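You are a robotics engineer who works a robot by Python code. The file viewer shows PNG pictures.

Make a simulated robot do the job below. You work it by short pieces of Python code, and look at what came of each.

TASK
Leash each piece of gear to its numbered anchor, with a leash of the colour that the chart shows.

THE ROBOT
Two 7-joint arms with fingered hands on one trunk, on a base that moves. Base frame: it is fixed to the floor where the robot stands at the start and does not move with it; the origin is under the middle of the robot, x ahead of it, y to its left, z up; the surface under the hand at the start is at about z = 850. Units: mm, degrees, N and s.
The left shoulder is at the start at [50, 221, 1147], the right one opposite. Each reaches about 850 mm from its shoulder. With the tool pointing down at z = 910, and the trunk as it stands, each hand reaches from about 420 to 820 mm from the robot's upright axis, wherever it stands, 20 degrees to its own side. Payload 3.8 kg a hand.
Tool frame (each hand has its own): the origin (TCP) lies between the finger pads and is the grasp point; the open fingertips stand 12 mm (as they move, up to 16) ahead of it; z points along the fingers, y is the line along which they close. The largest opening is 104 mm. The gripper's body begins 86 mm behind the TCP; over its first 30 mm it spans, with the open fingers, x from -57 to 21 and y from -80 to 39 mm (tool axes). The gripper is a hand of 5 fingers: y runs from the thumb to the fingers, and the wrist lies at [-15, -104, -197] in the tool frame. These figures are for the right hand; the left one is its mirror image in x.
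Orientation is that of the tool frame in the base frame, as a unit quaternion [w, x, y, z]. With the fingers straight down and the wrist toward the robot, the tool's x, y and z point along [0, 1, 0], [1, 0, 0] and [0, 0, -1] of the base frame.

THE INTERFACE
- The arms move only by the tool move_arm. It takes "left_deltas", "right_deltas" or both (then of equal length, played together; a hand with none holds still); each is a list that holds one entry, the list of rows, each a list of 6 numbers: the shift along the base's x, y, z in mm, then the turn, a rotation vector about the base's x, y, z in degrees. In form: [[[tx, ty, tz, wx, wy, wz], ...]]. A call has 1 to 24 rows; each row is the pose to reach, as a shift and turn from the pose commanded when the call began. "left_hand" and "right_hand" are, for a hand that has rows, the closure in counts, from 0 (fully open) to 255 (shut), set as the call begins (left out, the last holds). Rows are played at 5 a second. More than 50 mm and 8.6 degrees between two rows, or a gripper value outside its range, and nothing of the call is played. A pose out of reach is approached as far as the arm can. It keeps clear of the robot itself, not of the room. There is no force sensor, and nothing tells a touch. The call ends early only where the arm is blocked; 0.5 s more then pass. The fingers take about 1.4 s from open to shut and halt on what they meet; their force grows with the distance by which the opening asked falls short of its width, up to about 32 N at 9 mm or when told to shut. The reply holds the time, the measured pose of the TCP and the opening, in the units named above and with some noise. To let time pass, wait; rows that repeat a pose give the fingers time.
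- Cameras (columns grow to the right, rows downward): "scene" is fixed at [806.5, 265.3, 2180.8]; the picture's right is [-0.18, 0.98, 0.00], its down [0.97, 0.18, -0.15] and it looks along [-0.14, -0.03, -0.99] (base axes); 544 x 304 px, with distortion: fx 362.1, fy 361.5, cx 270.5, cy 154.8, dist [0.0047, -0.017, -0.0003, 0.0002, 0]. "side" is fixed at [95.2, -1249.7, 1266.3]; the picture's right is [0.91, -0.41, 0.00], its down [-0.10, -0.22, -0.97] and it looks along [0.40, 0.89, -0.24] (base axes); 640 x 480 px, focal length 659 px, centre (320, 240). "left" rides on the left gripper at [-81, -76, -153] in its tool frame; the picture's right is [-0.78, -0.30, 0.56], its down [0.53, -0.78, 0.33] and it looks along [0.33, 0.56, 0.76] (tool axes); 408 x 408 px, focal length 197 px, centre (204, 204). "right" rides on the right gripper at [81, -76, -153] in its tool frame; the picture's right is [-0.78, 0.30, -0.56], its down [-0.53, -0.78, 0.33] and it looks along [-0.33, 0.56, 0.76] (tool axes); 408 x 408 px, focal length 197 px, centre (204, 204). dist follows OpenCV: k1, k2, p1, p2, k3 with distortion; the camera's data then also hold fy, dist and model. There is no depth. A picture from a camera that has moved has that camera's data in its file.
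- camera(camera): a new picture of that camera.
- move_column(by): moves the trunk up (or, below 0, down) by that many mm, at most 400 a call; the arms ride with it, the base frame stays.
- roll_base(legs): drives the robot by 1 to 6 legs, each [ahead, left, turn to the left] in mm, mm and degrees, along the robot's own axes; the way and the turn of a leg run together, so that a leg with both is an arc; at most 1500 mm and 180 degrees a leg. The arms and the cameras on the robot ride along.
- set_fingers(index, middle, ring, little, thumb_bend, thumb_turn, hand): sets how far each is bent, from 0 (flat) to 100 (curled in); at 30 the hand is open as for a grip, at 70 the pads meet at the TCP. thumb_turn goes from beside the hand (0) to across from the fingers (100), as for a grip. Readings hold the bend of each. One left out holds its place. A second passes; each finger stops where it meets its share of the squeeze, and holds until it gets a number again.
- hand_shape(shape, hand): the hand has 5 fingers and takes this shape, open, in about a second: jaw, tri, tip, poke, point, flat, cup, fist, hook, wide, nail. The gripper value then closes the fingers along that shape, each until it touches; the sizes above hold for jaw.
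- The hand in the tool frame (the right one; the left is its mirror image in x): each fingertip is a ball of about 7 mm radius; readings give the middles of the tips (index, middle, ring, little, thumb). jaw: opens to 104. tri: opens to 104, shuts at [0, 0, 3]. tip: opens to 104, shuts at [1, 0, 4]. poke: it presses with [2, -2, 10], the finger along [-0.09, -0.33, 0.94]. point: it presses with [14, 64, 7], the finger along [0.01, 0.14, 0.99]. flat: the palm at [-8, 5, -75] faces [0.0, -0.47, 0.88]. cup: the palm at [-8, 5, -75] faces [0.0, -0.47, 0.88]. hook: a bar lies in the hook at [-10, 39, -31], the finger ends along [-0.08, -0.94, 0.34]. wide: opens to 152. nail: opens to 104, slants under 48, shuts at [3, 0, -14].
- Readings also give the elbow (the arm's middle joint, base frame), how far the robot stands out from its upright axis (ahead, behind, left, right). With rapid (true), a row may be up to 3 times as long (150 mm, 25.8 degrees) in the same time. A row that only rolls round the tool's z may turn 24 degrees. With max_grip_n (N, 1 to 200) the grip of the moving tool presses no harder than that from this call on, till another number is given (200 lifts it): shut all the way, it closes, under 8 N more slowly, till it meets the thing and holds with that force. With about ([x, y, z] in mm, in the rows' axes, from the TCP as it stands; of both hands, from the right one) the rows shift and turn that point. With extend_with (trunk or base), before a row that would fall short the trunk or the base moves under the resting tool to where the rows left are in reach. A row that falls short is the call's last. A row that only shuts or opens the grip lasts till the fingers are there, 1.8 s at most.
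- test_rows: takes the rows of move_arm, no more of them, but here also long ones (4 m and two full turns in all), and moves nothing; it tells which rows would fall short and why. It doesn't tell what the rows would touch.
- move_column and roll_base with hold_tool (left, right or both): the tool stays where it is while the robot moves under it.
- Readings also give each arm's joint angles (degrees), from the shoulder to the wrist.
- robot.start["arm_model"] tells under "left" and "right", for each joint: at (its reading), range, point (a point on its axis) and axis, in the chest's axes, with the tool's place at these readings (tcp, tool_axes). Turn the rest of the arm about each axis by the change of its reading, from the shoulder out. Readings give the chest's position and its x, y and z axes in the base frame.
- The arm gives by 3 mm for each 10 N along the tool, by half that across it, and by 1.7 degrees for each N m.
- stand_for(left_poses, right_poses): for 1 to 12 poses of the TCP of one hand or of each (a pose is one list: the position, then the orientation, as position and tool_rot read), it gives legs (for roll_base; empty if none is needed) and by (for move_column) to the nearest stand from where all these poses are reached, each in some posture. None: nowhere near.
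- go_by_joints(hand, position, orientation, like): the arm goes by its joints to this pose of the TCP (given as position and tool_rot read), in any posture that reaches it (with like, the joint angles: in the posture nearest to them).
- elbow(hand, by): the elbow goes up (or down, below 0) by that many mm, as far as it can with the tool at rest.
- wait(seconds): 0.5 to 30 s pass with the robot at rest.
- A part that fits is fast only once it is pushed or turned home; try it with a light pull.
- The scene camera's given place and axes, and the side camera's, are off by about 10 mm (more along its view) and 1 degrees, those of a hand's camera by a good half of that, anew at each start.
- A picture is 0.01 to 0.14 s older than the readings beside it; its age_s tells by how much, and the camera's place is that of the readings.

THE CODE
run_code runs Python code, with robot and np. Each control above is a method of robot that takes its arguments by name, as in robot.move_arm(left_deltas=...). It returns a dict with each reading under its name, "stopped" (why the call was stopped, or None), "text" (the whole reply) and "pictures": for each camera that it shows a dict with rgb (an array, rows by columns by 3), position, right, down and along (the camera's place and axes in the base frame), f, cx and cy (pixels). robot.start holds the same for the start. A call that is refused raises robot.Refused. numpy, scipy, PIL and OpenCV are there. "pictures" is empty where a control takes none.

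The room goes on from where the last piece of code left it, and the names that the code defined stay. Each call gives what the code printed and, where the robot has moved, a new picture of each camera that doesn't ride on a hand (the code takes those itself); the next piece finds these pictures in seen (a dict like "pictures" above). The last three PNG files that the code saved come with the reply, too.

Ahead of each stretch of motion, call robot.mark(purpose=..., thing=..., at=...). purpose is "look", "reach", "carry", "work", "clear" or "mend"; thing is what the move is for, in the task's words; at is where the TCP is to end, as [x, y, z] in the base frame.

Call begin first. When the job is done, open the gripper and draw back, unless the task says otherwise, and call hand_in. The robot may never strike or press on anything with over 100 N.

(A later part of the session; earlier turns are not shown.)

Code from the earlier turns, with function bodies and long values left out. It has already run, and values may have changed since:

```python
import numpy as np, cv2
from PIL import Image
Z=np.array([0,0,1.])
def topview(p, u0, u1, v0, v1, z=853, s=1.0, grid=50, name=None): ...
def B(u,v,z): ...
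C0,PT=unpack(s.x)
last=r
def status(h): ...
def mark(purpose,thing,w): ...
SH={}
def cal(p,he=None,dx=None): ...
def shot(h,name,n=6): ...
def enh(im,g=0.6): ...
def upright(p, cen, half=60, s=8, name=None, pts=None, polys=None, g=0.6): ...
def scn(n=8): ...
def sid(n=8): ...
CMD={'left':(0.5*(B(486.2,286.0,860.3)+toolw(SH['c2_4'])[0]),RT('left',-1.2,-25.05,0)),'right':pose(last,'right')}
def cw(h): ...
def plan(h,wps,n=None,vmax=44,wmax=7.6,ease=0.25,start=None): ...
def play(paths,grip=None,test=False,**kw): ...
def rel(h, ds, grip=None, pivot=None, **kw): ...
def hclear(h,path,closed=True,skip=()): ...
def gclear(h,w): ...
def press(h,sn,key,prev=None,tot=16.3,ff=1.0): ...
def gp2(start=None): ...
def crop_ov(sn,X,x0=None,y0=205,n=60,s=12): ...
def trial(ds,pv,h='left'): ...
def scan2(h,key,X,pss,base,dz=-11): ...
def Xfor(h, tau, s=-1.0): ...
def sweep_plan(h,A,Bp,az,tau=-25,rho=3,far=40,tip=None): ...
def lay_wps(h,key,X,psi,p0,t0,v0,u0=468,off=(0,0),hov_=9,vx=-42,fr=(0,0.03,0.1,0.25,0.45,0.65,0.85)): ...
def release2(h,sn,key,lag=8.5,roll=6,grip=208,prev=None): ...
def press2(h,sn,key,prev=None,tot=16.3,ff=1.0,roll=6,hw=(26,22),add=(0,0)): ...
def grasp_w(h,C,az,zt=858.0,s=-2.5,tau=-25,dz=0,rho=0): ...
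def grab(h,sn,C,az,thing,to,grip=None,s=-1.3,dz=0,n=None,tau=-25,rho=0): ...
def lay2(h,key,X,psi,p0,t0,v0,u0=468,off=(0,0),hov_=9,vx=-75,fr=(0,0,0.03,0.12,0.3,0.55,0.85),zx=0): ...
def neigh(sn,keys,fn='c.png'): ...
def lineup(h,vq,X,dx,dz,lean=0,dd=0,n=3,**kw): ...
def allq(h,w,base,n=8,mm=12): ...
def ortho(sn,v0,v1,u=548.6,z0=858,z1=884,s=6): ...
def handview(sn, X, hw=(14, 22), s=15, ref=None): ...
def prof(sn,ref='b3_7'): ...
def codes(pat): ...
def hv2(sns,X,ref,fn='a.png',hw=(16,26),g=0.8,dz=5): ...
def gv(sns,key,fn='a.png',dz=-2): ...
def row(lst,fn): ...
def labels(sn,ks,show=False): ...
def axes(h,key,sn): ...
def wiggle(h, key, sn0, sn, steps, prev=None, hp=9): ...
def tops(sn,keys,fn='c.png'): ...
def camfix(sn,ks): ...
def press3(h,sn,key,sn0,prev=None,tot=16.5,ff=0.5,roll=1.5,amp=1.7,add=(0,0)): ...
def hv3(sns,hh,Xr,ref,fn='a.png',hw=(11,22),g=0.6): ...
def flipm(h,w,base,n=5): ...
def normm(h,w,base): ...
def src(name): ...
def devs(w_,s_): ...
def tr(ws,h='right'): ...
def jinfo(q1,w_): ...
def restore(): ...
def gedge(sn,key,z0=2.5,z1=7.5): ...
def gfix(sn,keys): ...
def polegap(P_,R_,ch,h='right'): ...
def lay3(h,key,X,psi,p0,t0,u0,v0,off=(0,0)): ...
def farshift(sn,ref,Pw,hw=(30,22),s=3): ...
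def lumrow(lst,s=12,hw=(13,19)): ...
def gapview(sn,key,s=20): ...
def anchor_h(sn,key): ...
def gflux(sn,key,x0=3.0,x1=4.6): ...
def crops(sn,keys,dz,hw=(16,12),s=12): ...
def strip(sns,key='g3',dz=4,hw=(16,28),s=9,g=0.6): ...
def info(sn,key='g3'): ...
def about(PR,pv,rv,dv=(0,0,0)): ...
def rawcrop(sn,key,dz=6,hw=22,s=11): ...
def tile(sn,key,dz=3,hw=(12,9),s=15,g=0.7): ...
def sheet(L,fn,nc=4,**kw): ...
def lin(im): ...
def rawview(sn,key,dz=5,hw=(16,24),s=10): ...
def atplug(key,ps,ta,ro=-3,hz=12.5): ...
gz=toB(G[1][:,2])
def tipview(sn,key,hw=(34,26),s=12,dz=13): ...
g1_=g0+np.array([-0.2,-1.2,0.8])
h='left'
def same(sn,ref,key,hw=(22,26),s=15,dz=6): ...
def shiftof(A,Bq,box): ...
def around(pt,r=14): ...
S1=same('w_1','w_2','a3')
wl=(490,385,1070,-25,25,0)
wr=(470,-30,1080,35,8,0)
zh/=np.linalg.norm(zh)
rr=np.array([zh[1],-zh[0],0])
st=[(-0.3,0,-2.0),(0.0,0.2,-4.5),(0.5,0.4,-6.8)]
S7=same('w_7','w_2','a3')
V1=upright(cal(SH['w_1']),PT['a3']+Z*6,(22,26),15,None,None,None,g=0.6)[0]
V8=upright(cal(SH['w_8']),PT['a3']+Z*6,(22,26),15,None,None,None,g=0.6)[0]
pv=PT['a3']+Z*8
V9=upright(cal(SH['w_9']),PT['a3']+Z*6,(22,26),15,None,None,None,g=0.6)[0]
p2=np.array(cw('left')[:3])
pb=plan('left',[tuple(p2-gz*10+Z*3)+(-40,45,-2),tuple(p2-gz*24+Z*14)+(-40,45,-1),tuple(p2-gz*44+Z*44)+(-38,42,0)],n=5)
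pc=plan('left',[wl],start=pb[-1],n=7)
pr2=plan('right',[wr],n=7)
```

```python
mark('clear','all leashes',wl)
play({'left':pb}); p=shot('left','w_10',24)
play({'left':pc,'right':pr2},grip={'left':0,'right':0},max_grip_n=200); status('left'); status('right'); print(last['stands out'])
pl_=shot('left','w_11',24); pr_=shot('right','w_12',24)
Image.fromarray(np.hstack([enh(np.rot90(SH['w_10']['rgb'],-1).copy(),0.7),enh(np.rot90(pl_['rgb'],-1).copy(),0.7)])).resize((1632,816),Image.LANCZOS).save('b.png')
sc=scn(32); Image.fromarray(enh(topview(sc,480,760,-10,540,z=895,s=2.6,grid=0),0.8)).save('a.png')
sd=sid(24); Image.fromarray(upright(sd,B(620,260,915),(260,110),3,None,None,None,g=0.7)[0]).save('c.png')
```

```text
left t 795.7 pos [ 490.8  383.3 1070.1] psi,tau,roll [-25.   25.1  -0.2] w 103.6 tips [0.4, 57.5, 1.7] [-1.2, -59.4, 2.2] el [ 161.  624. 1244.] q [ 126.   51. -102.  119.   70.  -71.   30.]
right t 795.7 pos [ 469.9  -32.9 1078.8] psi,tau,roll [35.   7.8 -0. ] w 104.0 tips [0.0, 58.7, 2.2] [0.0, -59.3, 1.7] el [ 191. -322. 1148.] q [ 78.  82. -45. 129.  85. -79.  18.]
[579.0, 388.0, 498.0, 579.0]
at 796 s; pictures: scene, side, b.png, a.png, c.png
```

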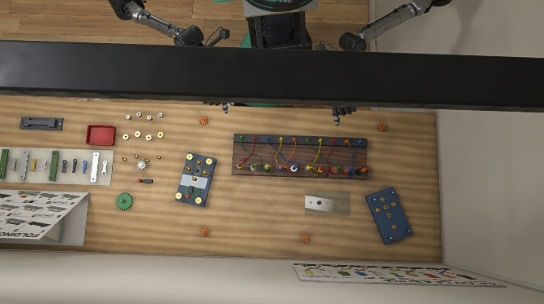

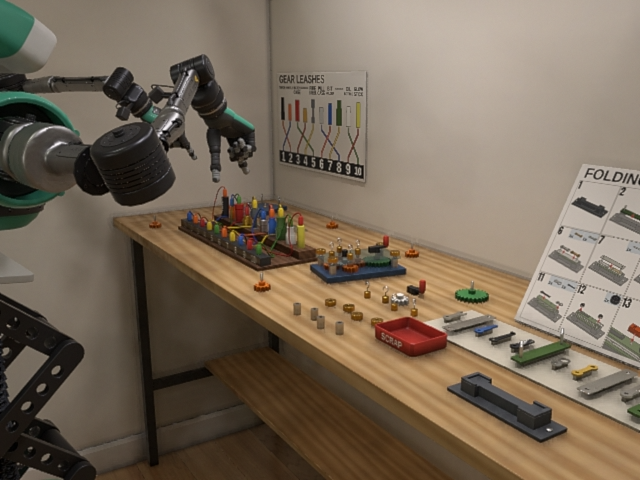

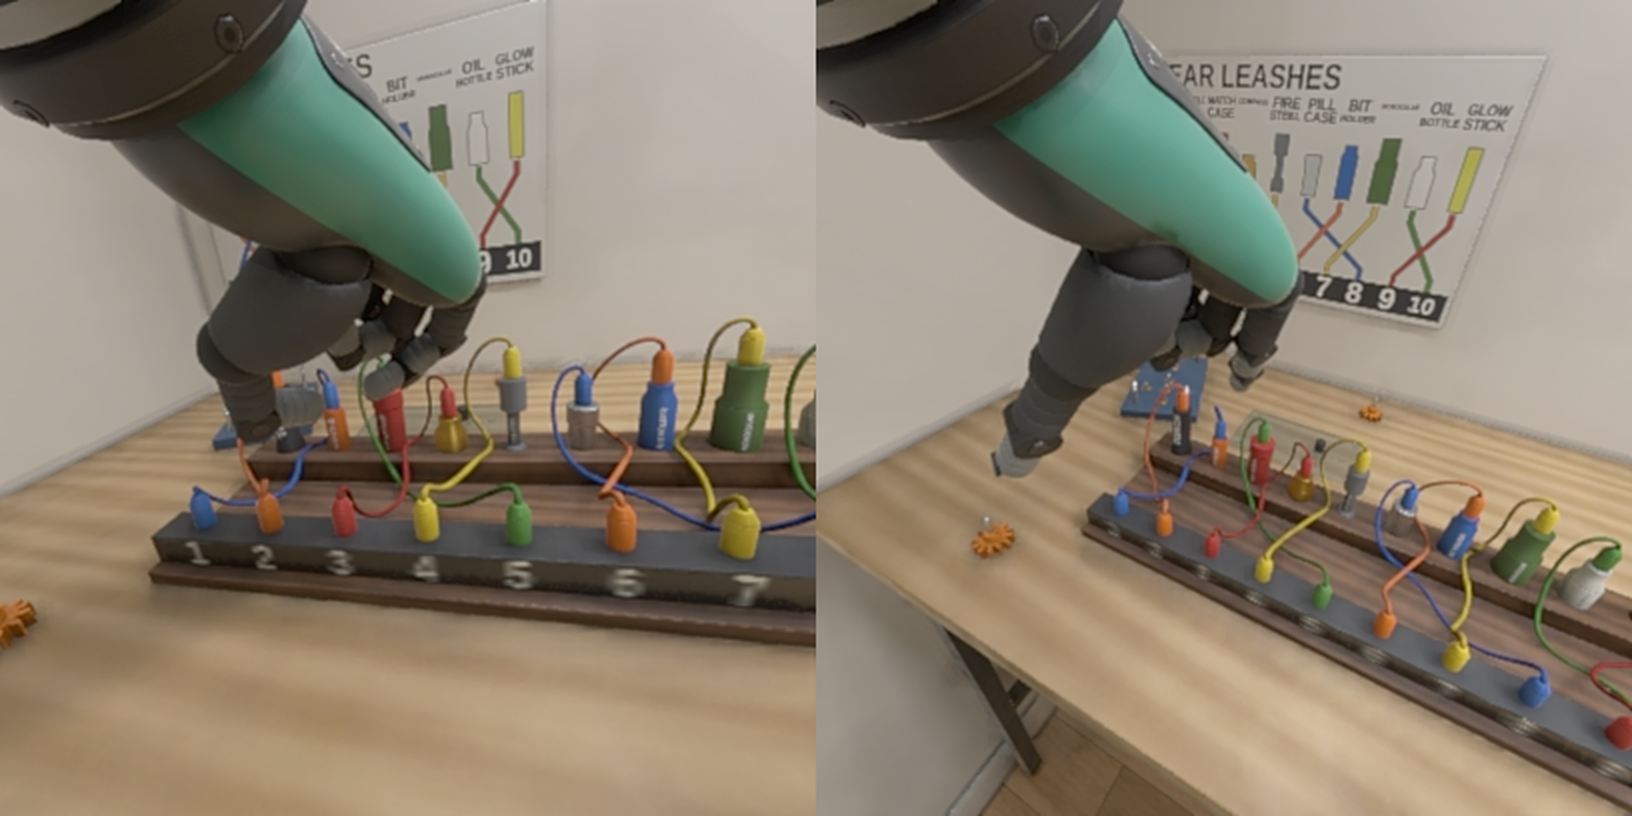

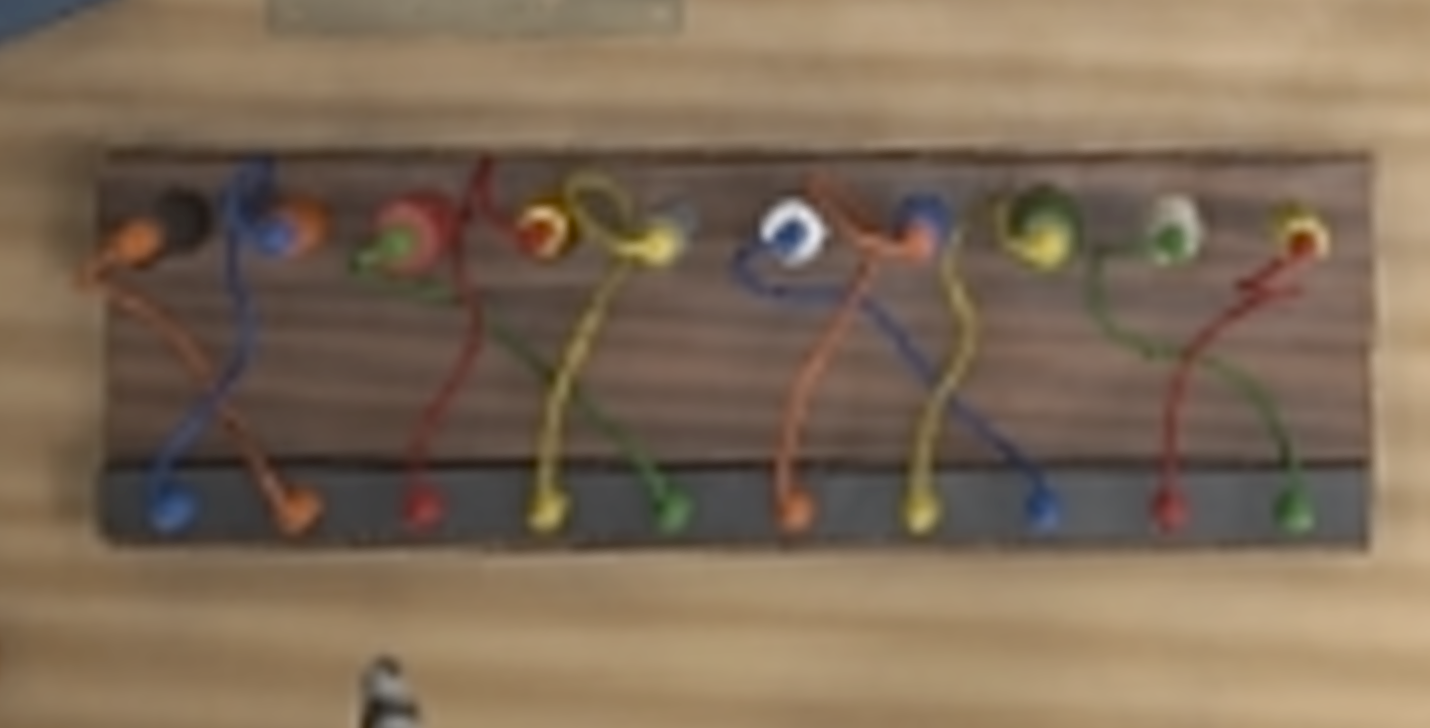

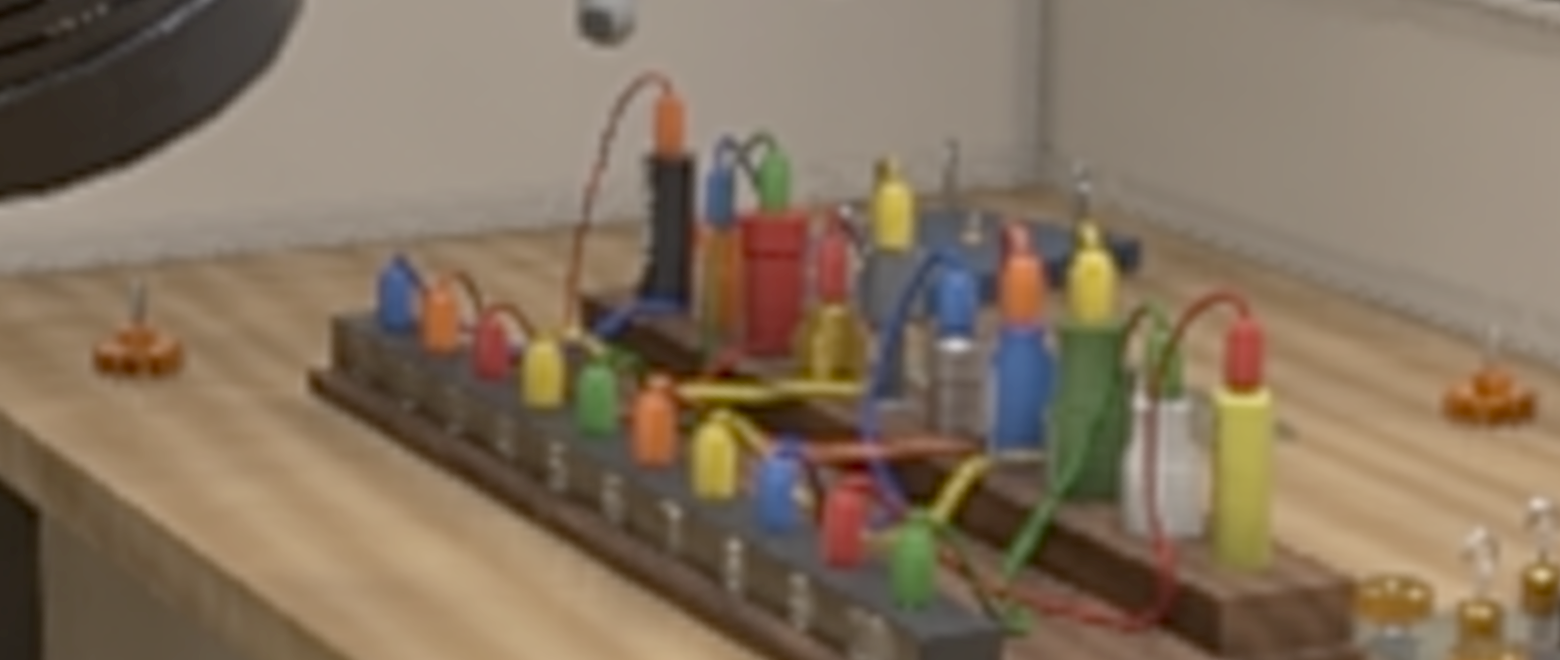

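```python
s0=robot.start['pictures']['scene']['rgb']; s1=sc['rgb']
Image.fromarray(np.vstack([s0[85:290,0:480],s1[85:290,0:480]])).resize((1440,1230),Image.LANCZOS).save('a.png')
Image.fromarray(enh(sd['rgb'][62:190,268:376].copy(),0.9)).resize((1080,1280),Image.LANCZOS).save('b.png')
Image.fromarray(enh(np.rot90(pr_['rgb'],1).copy(),0.7)).resize((1020,1020),Image.LANCZOS).save('c.png')
```

```text
at 796 s; pictures: a.png, b.png, c.png
```

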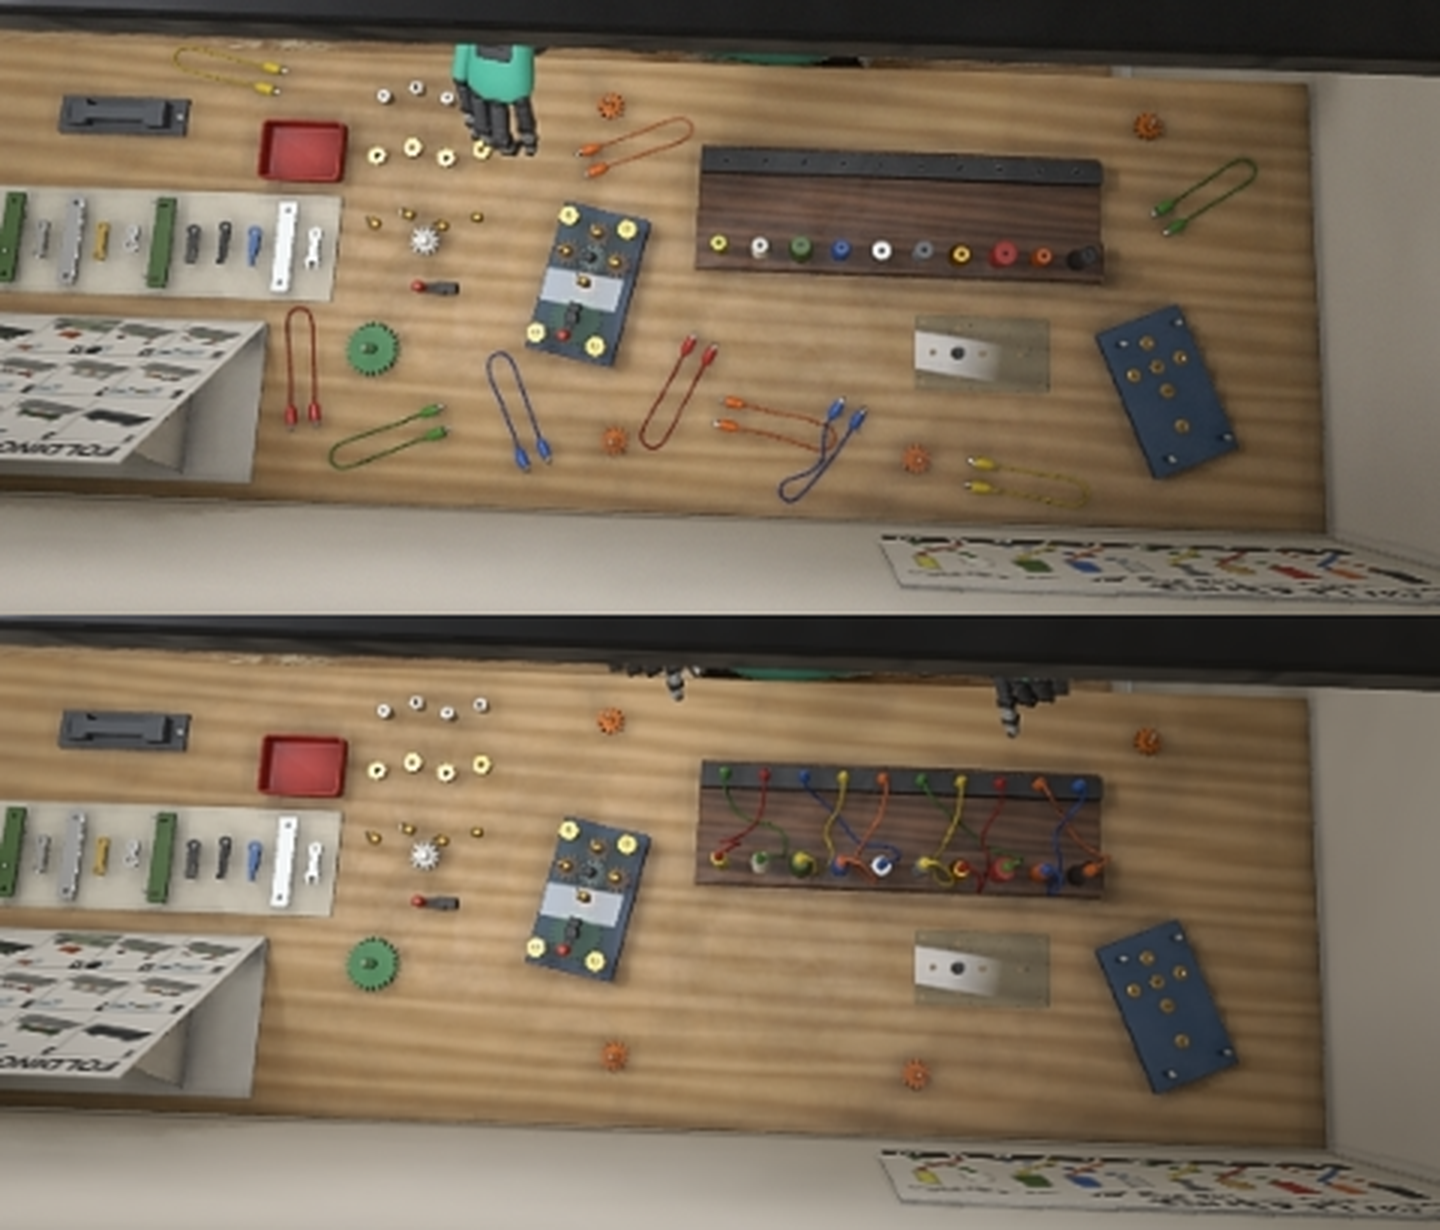

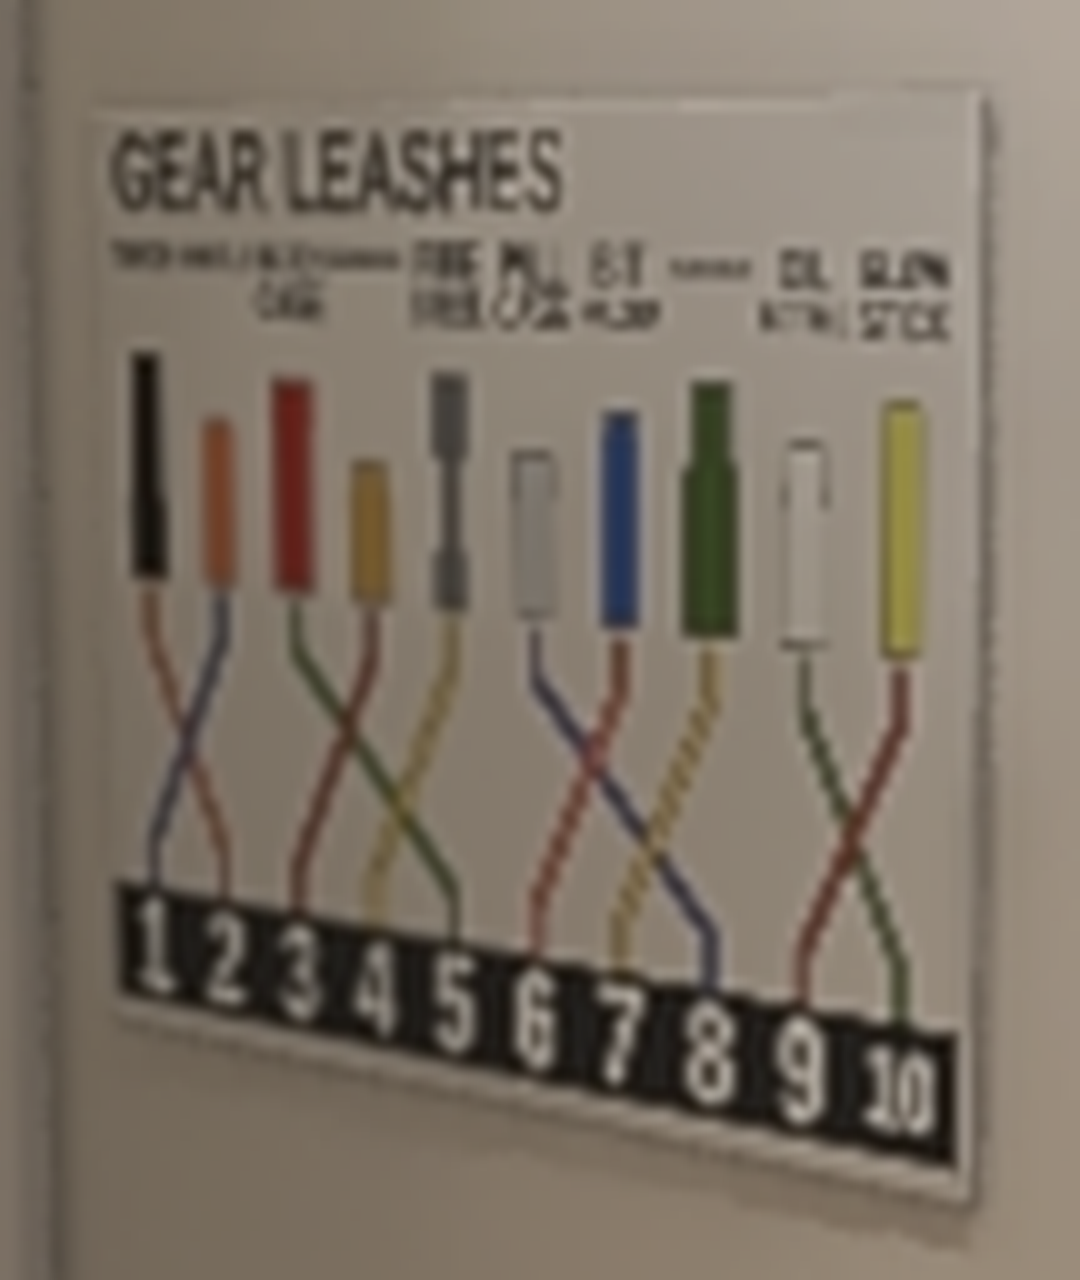

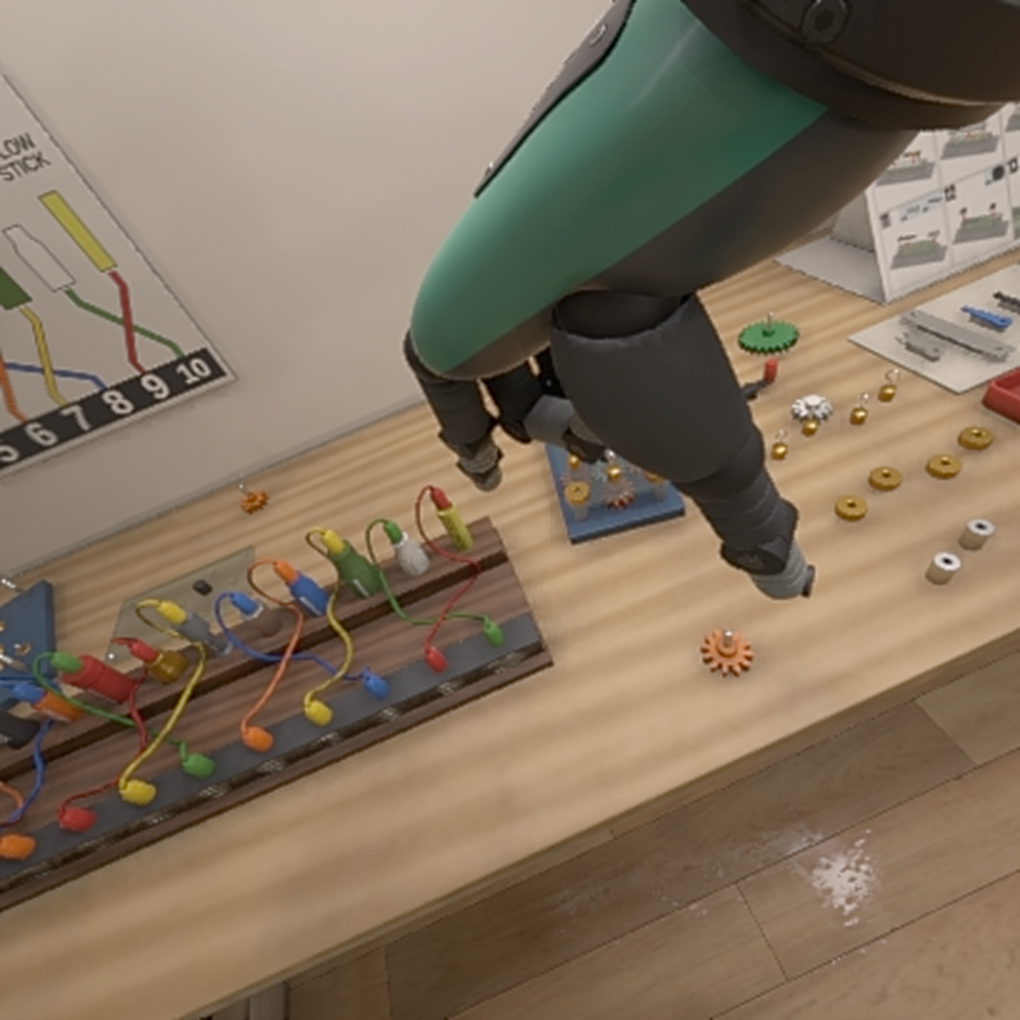

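Request:
hand_in()

```text
Handed in.
```

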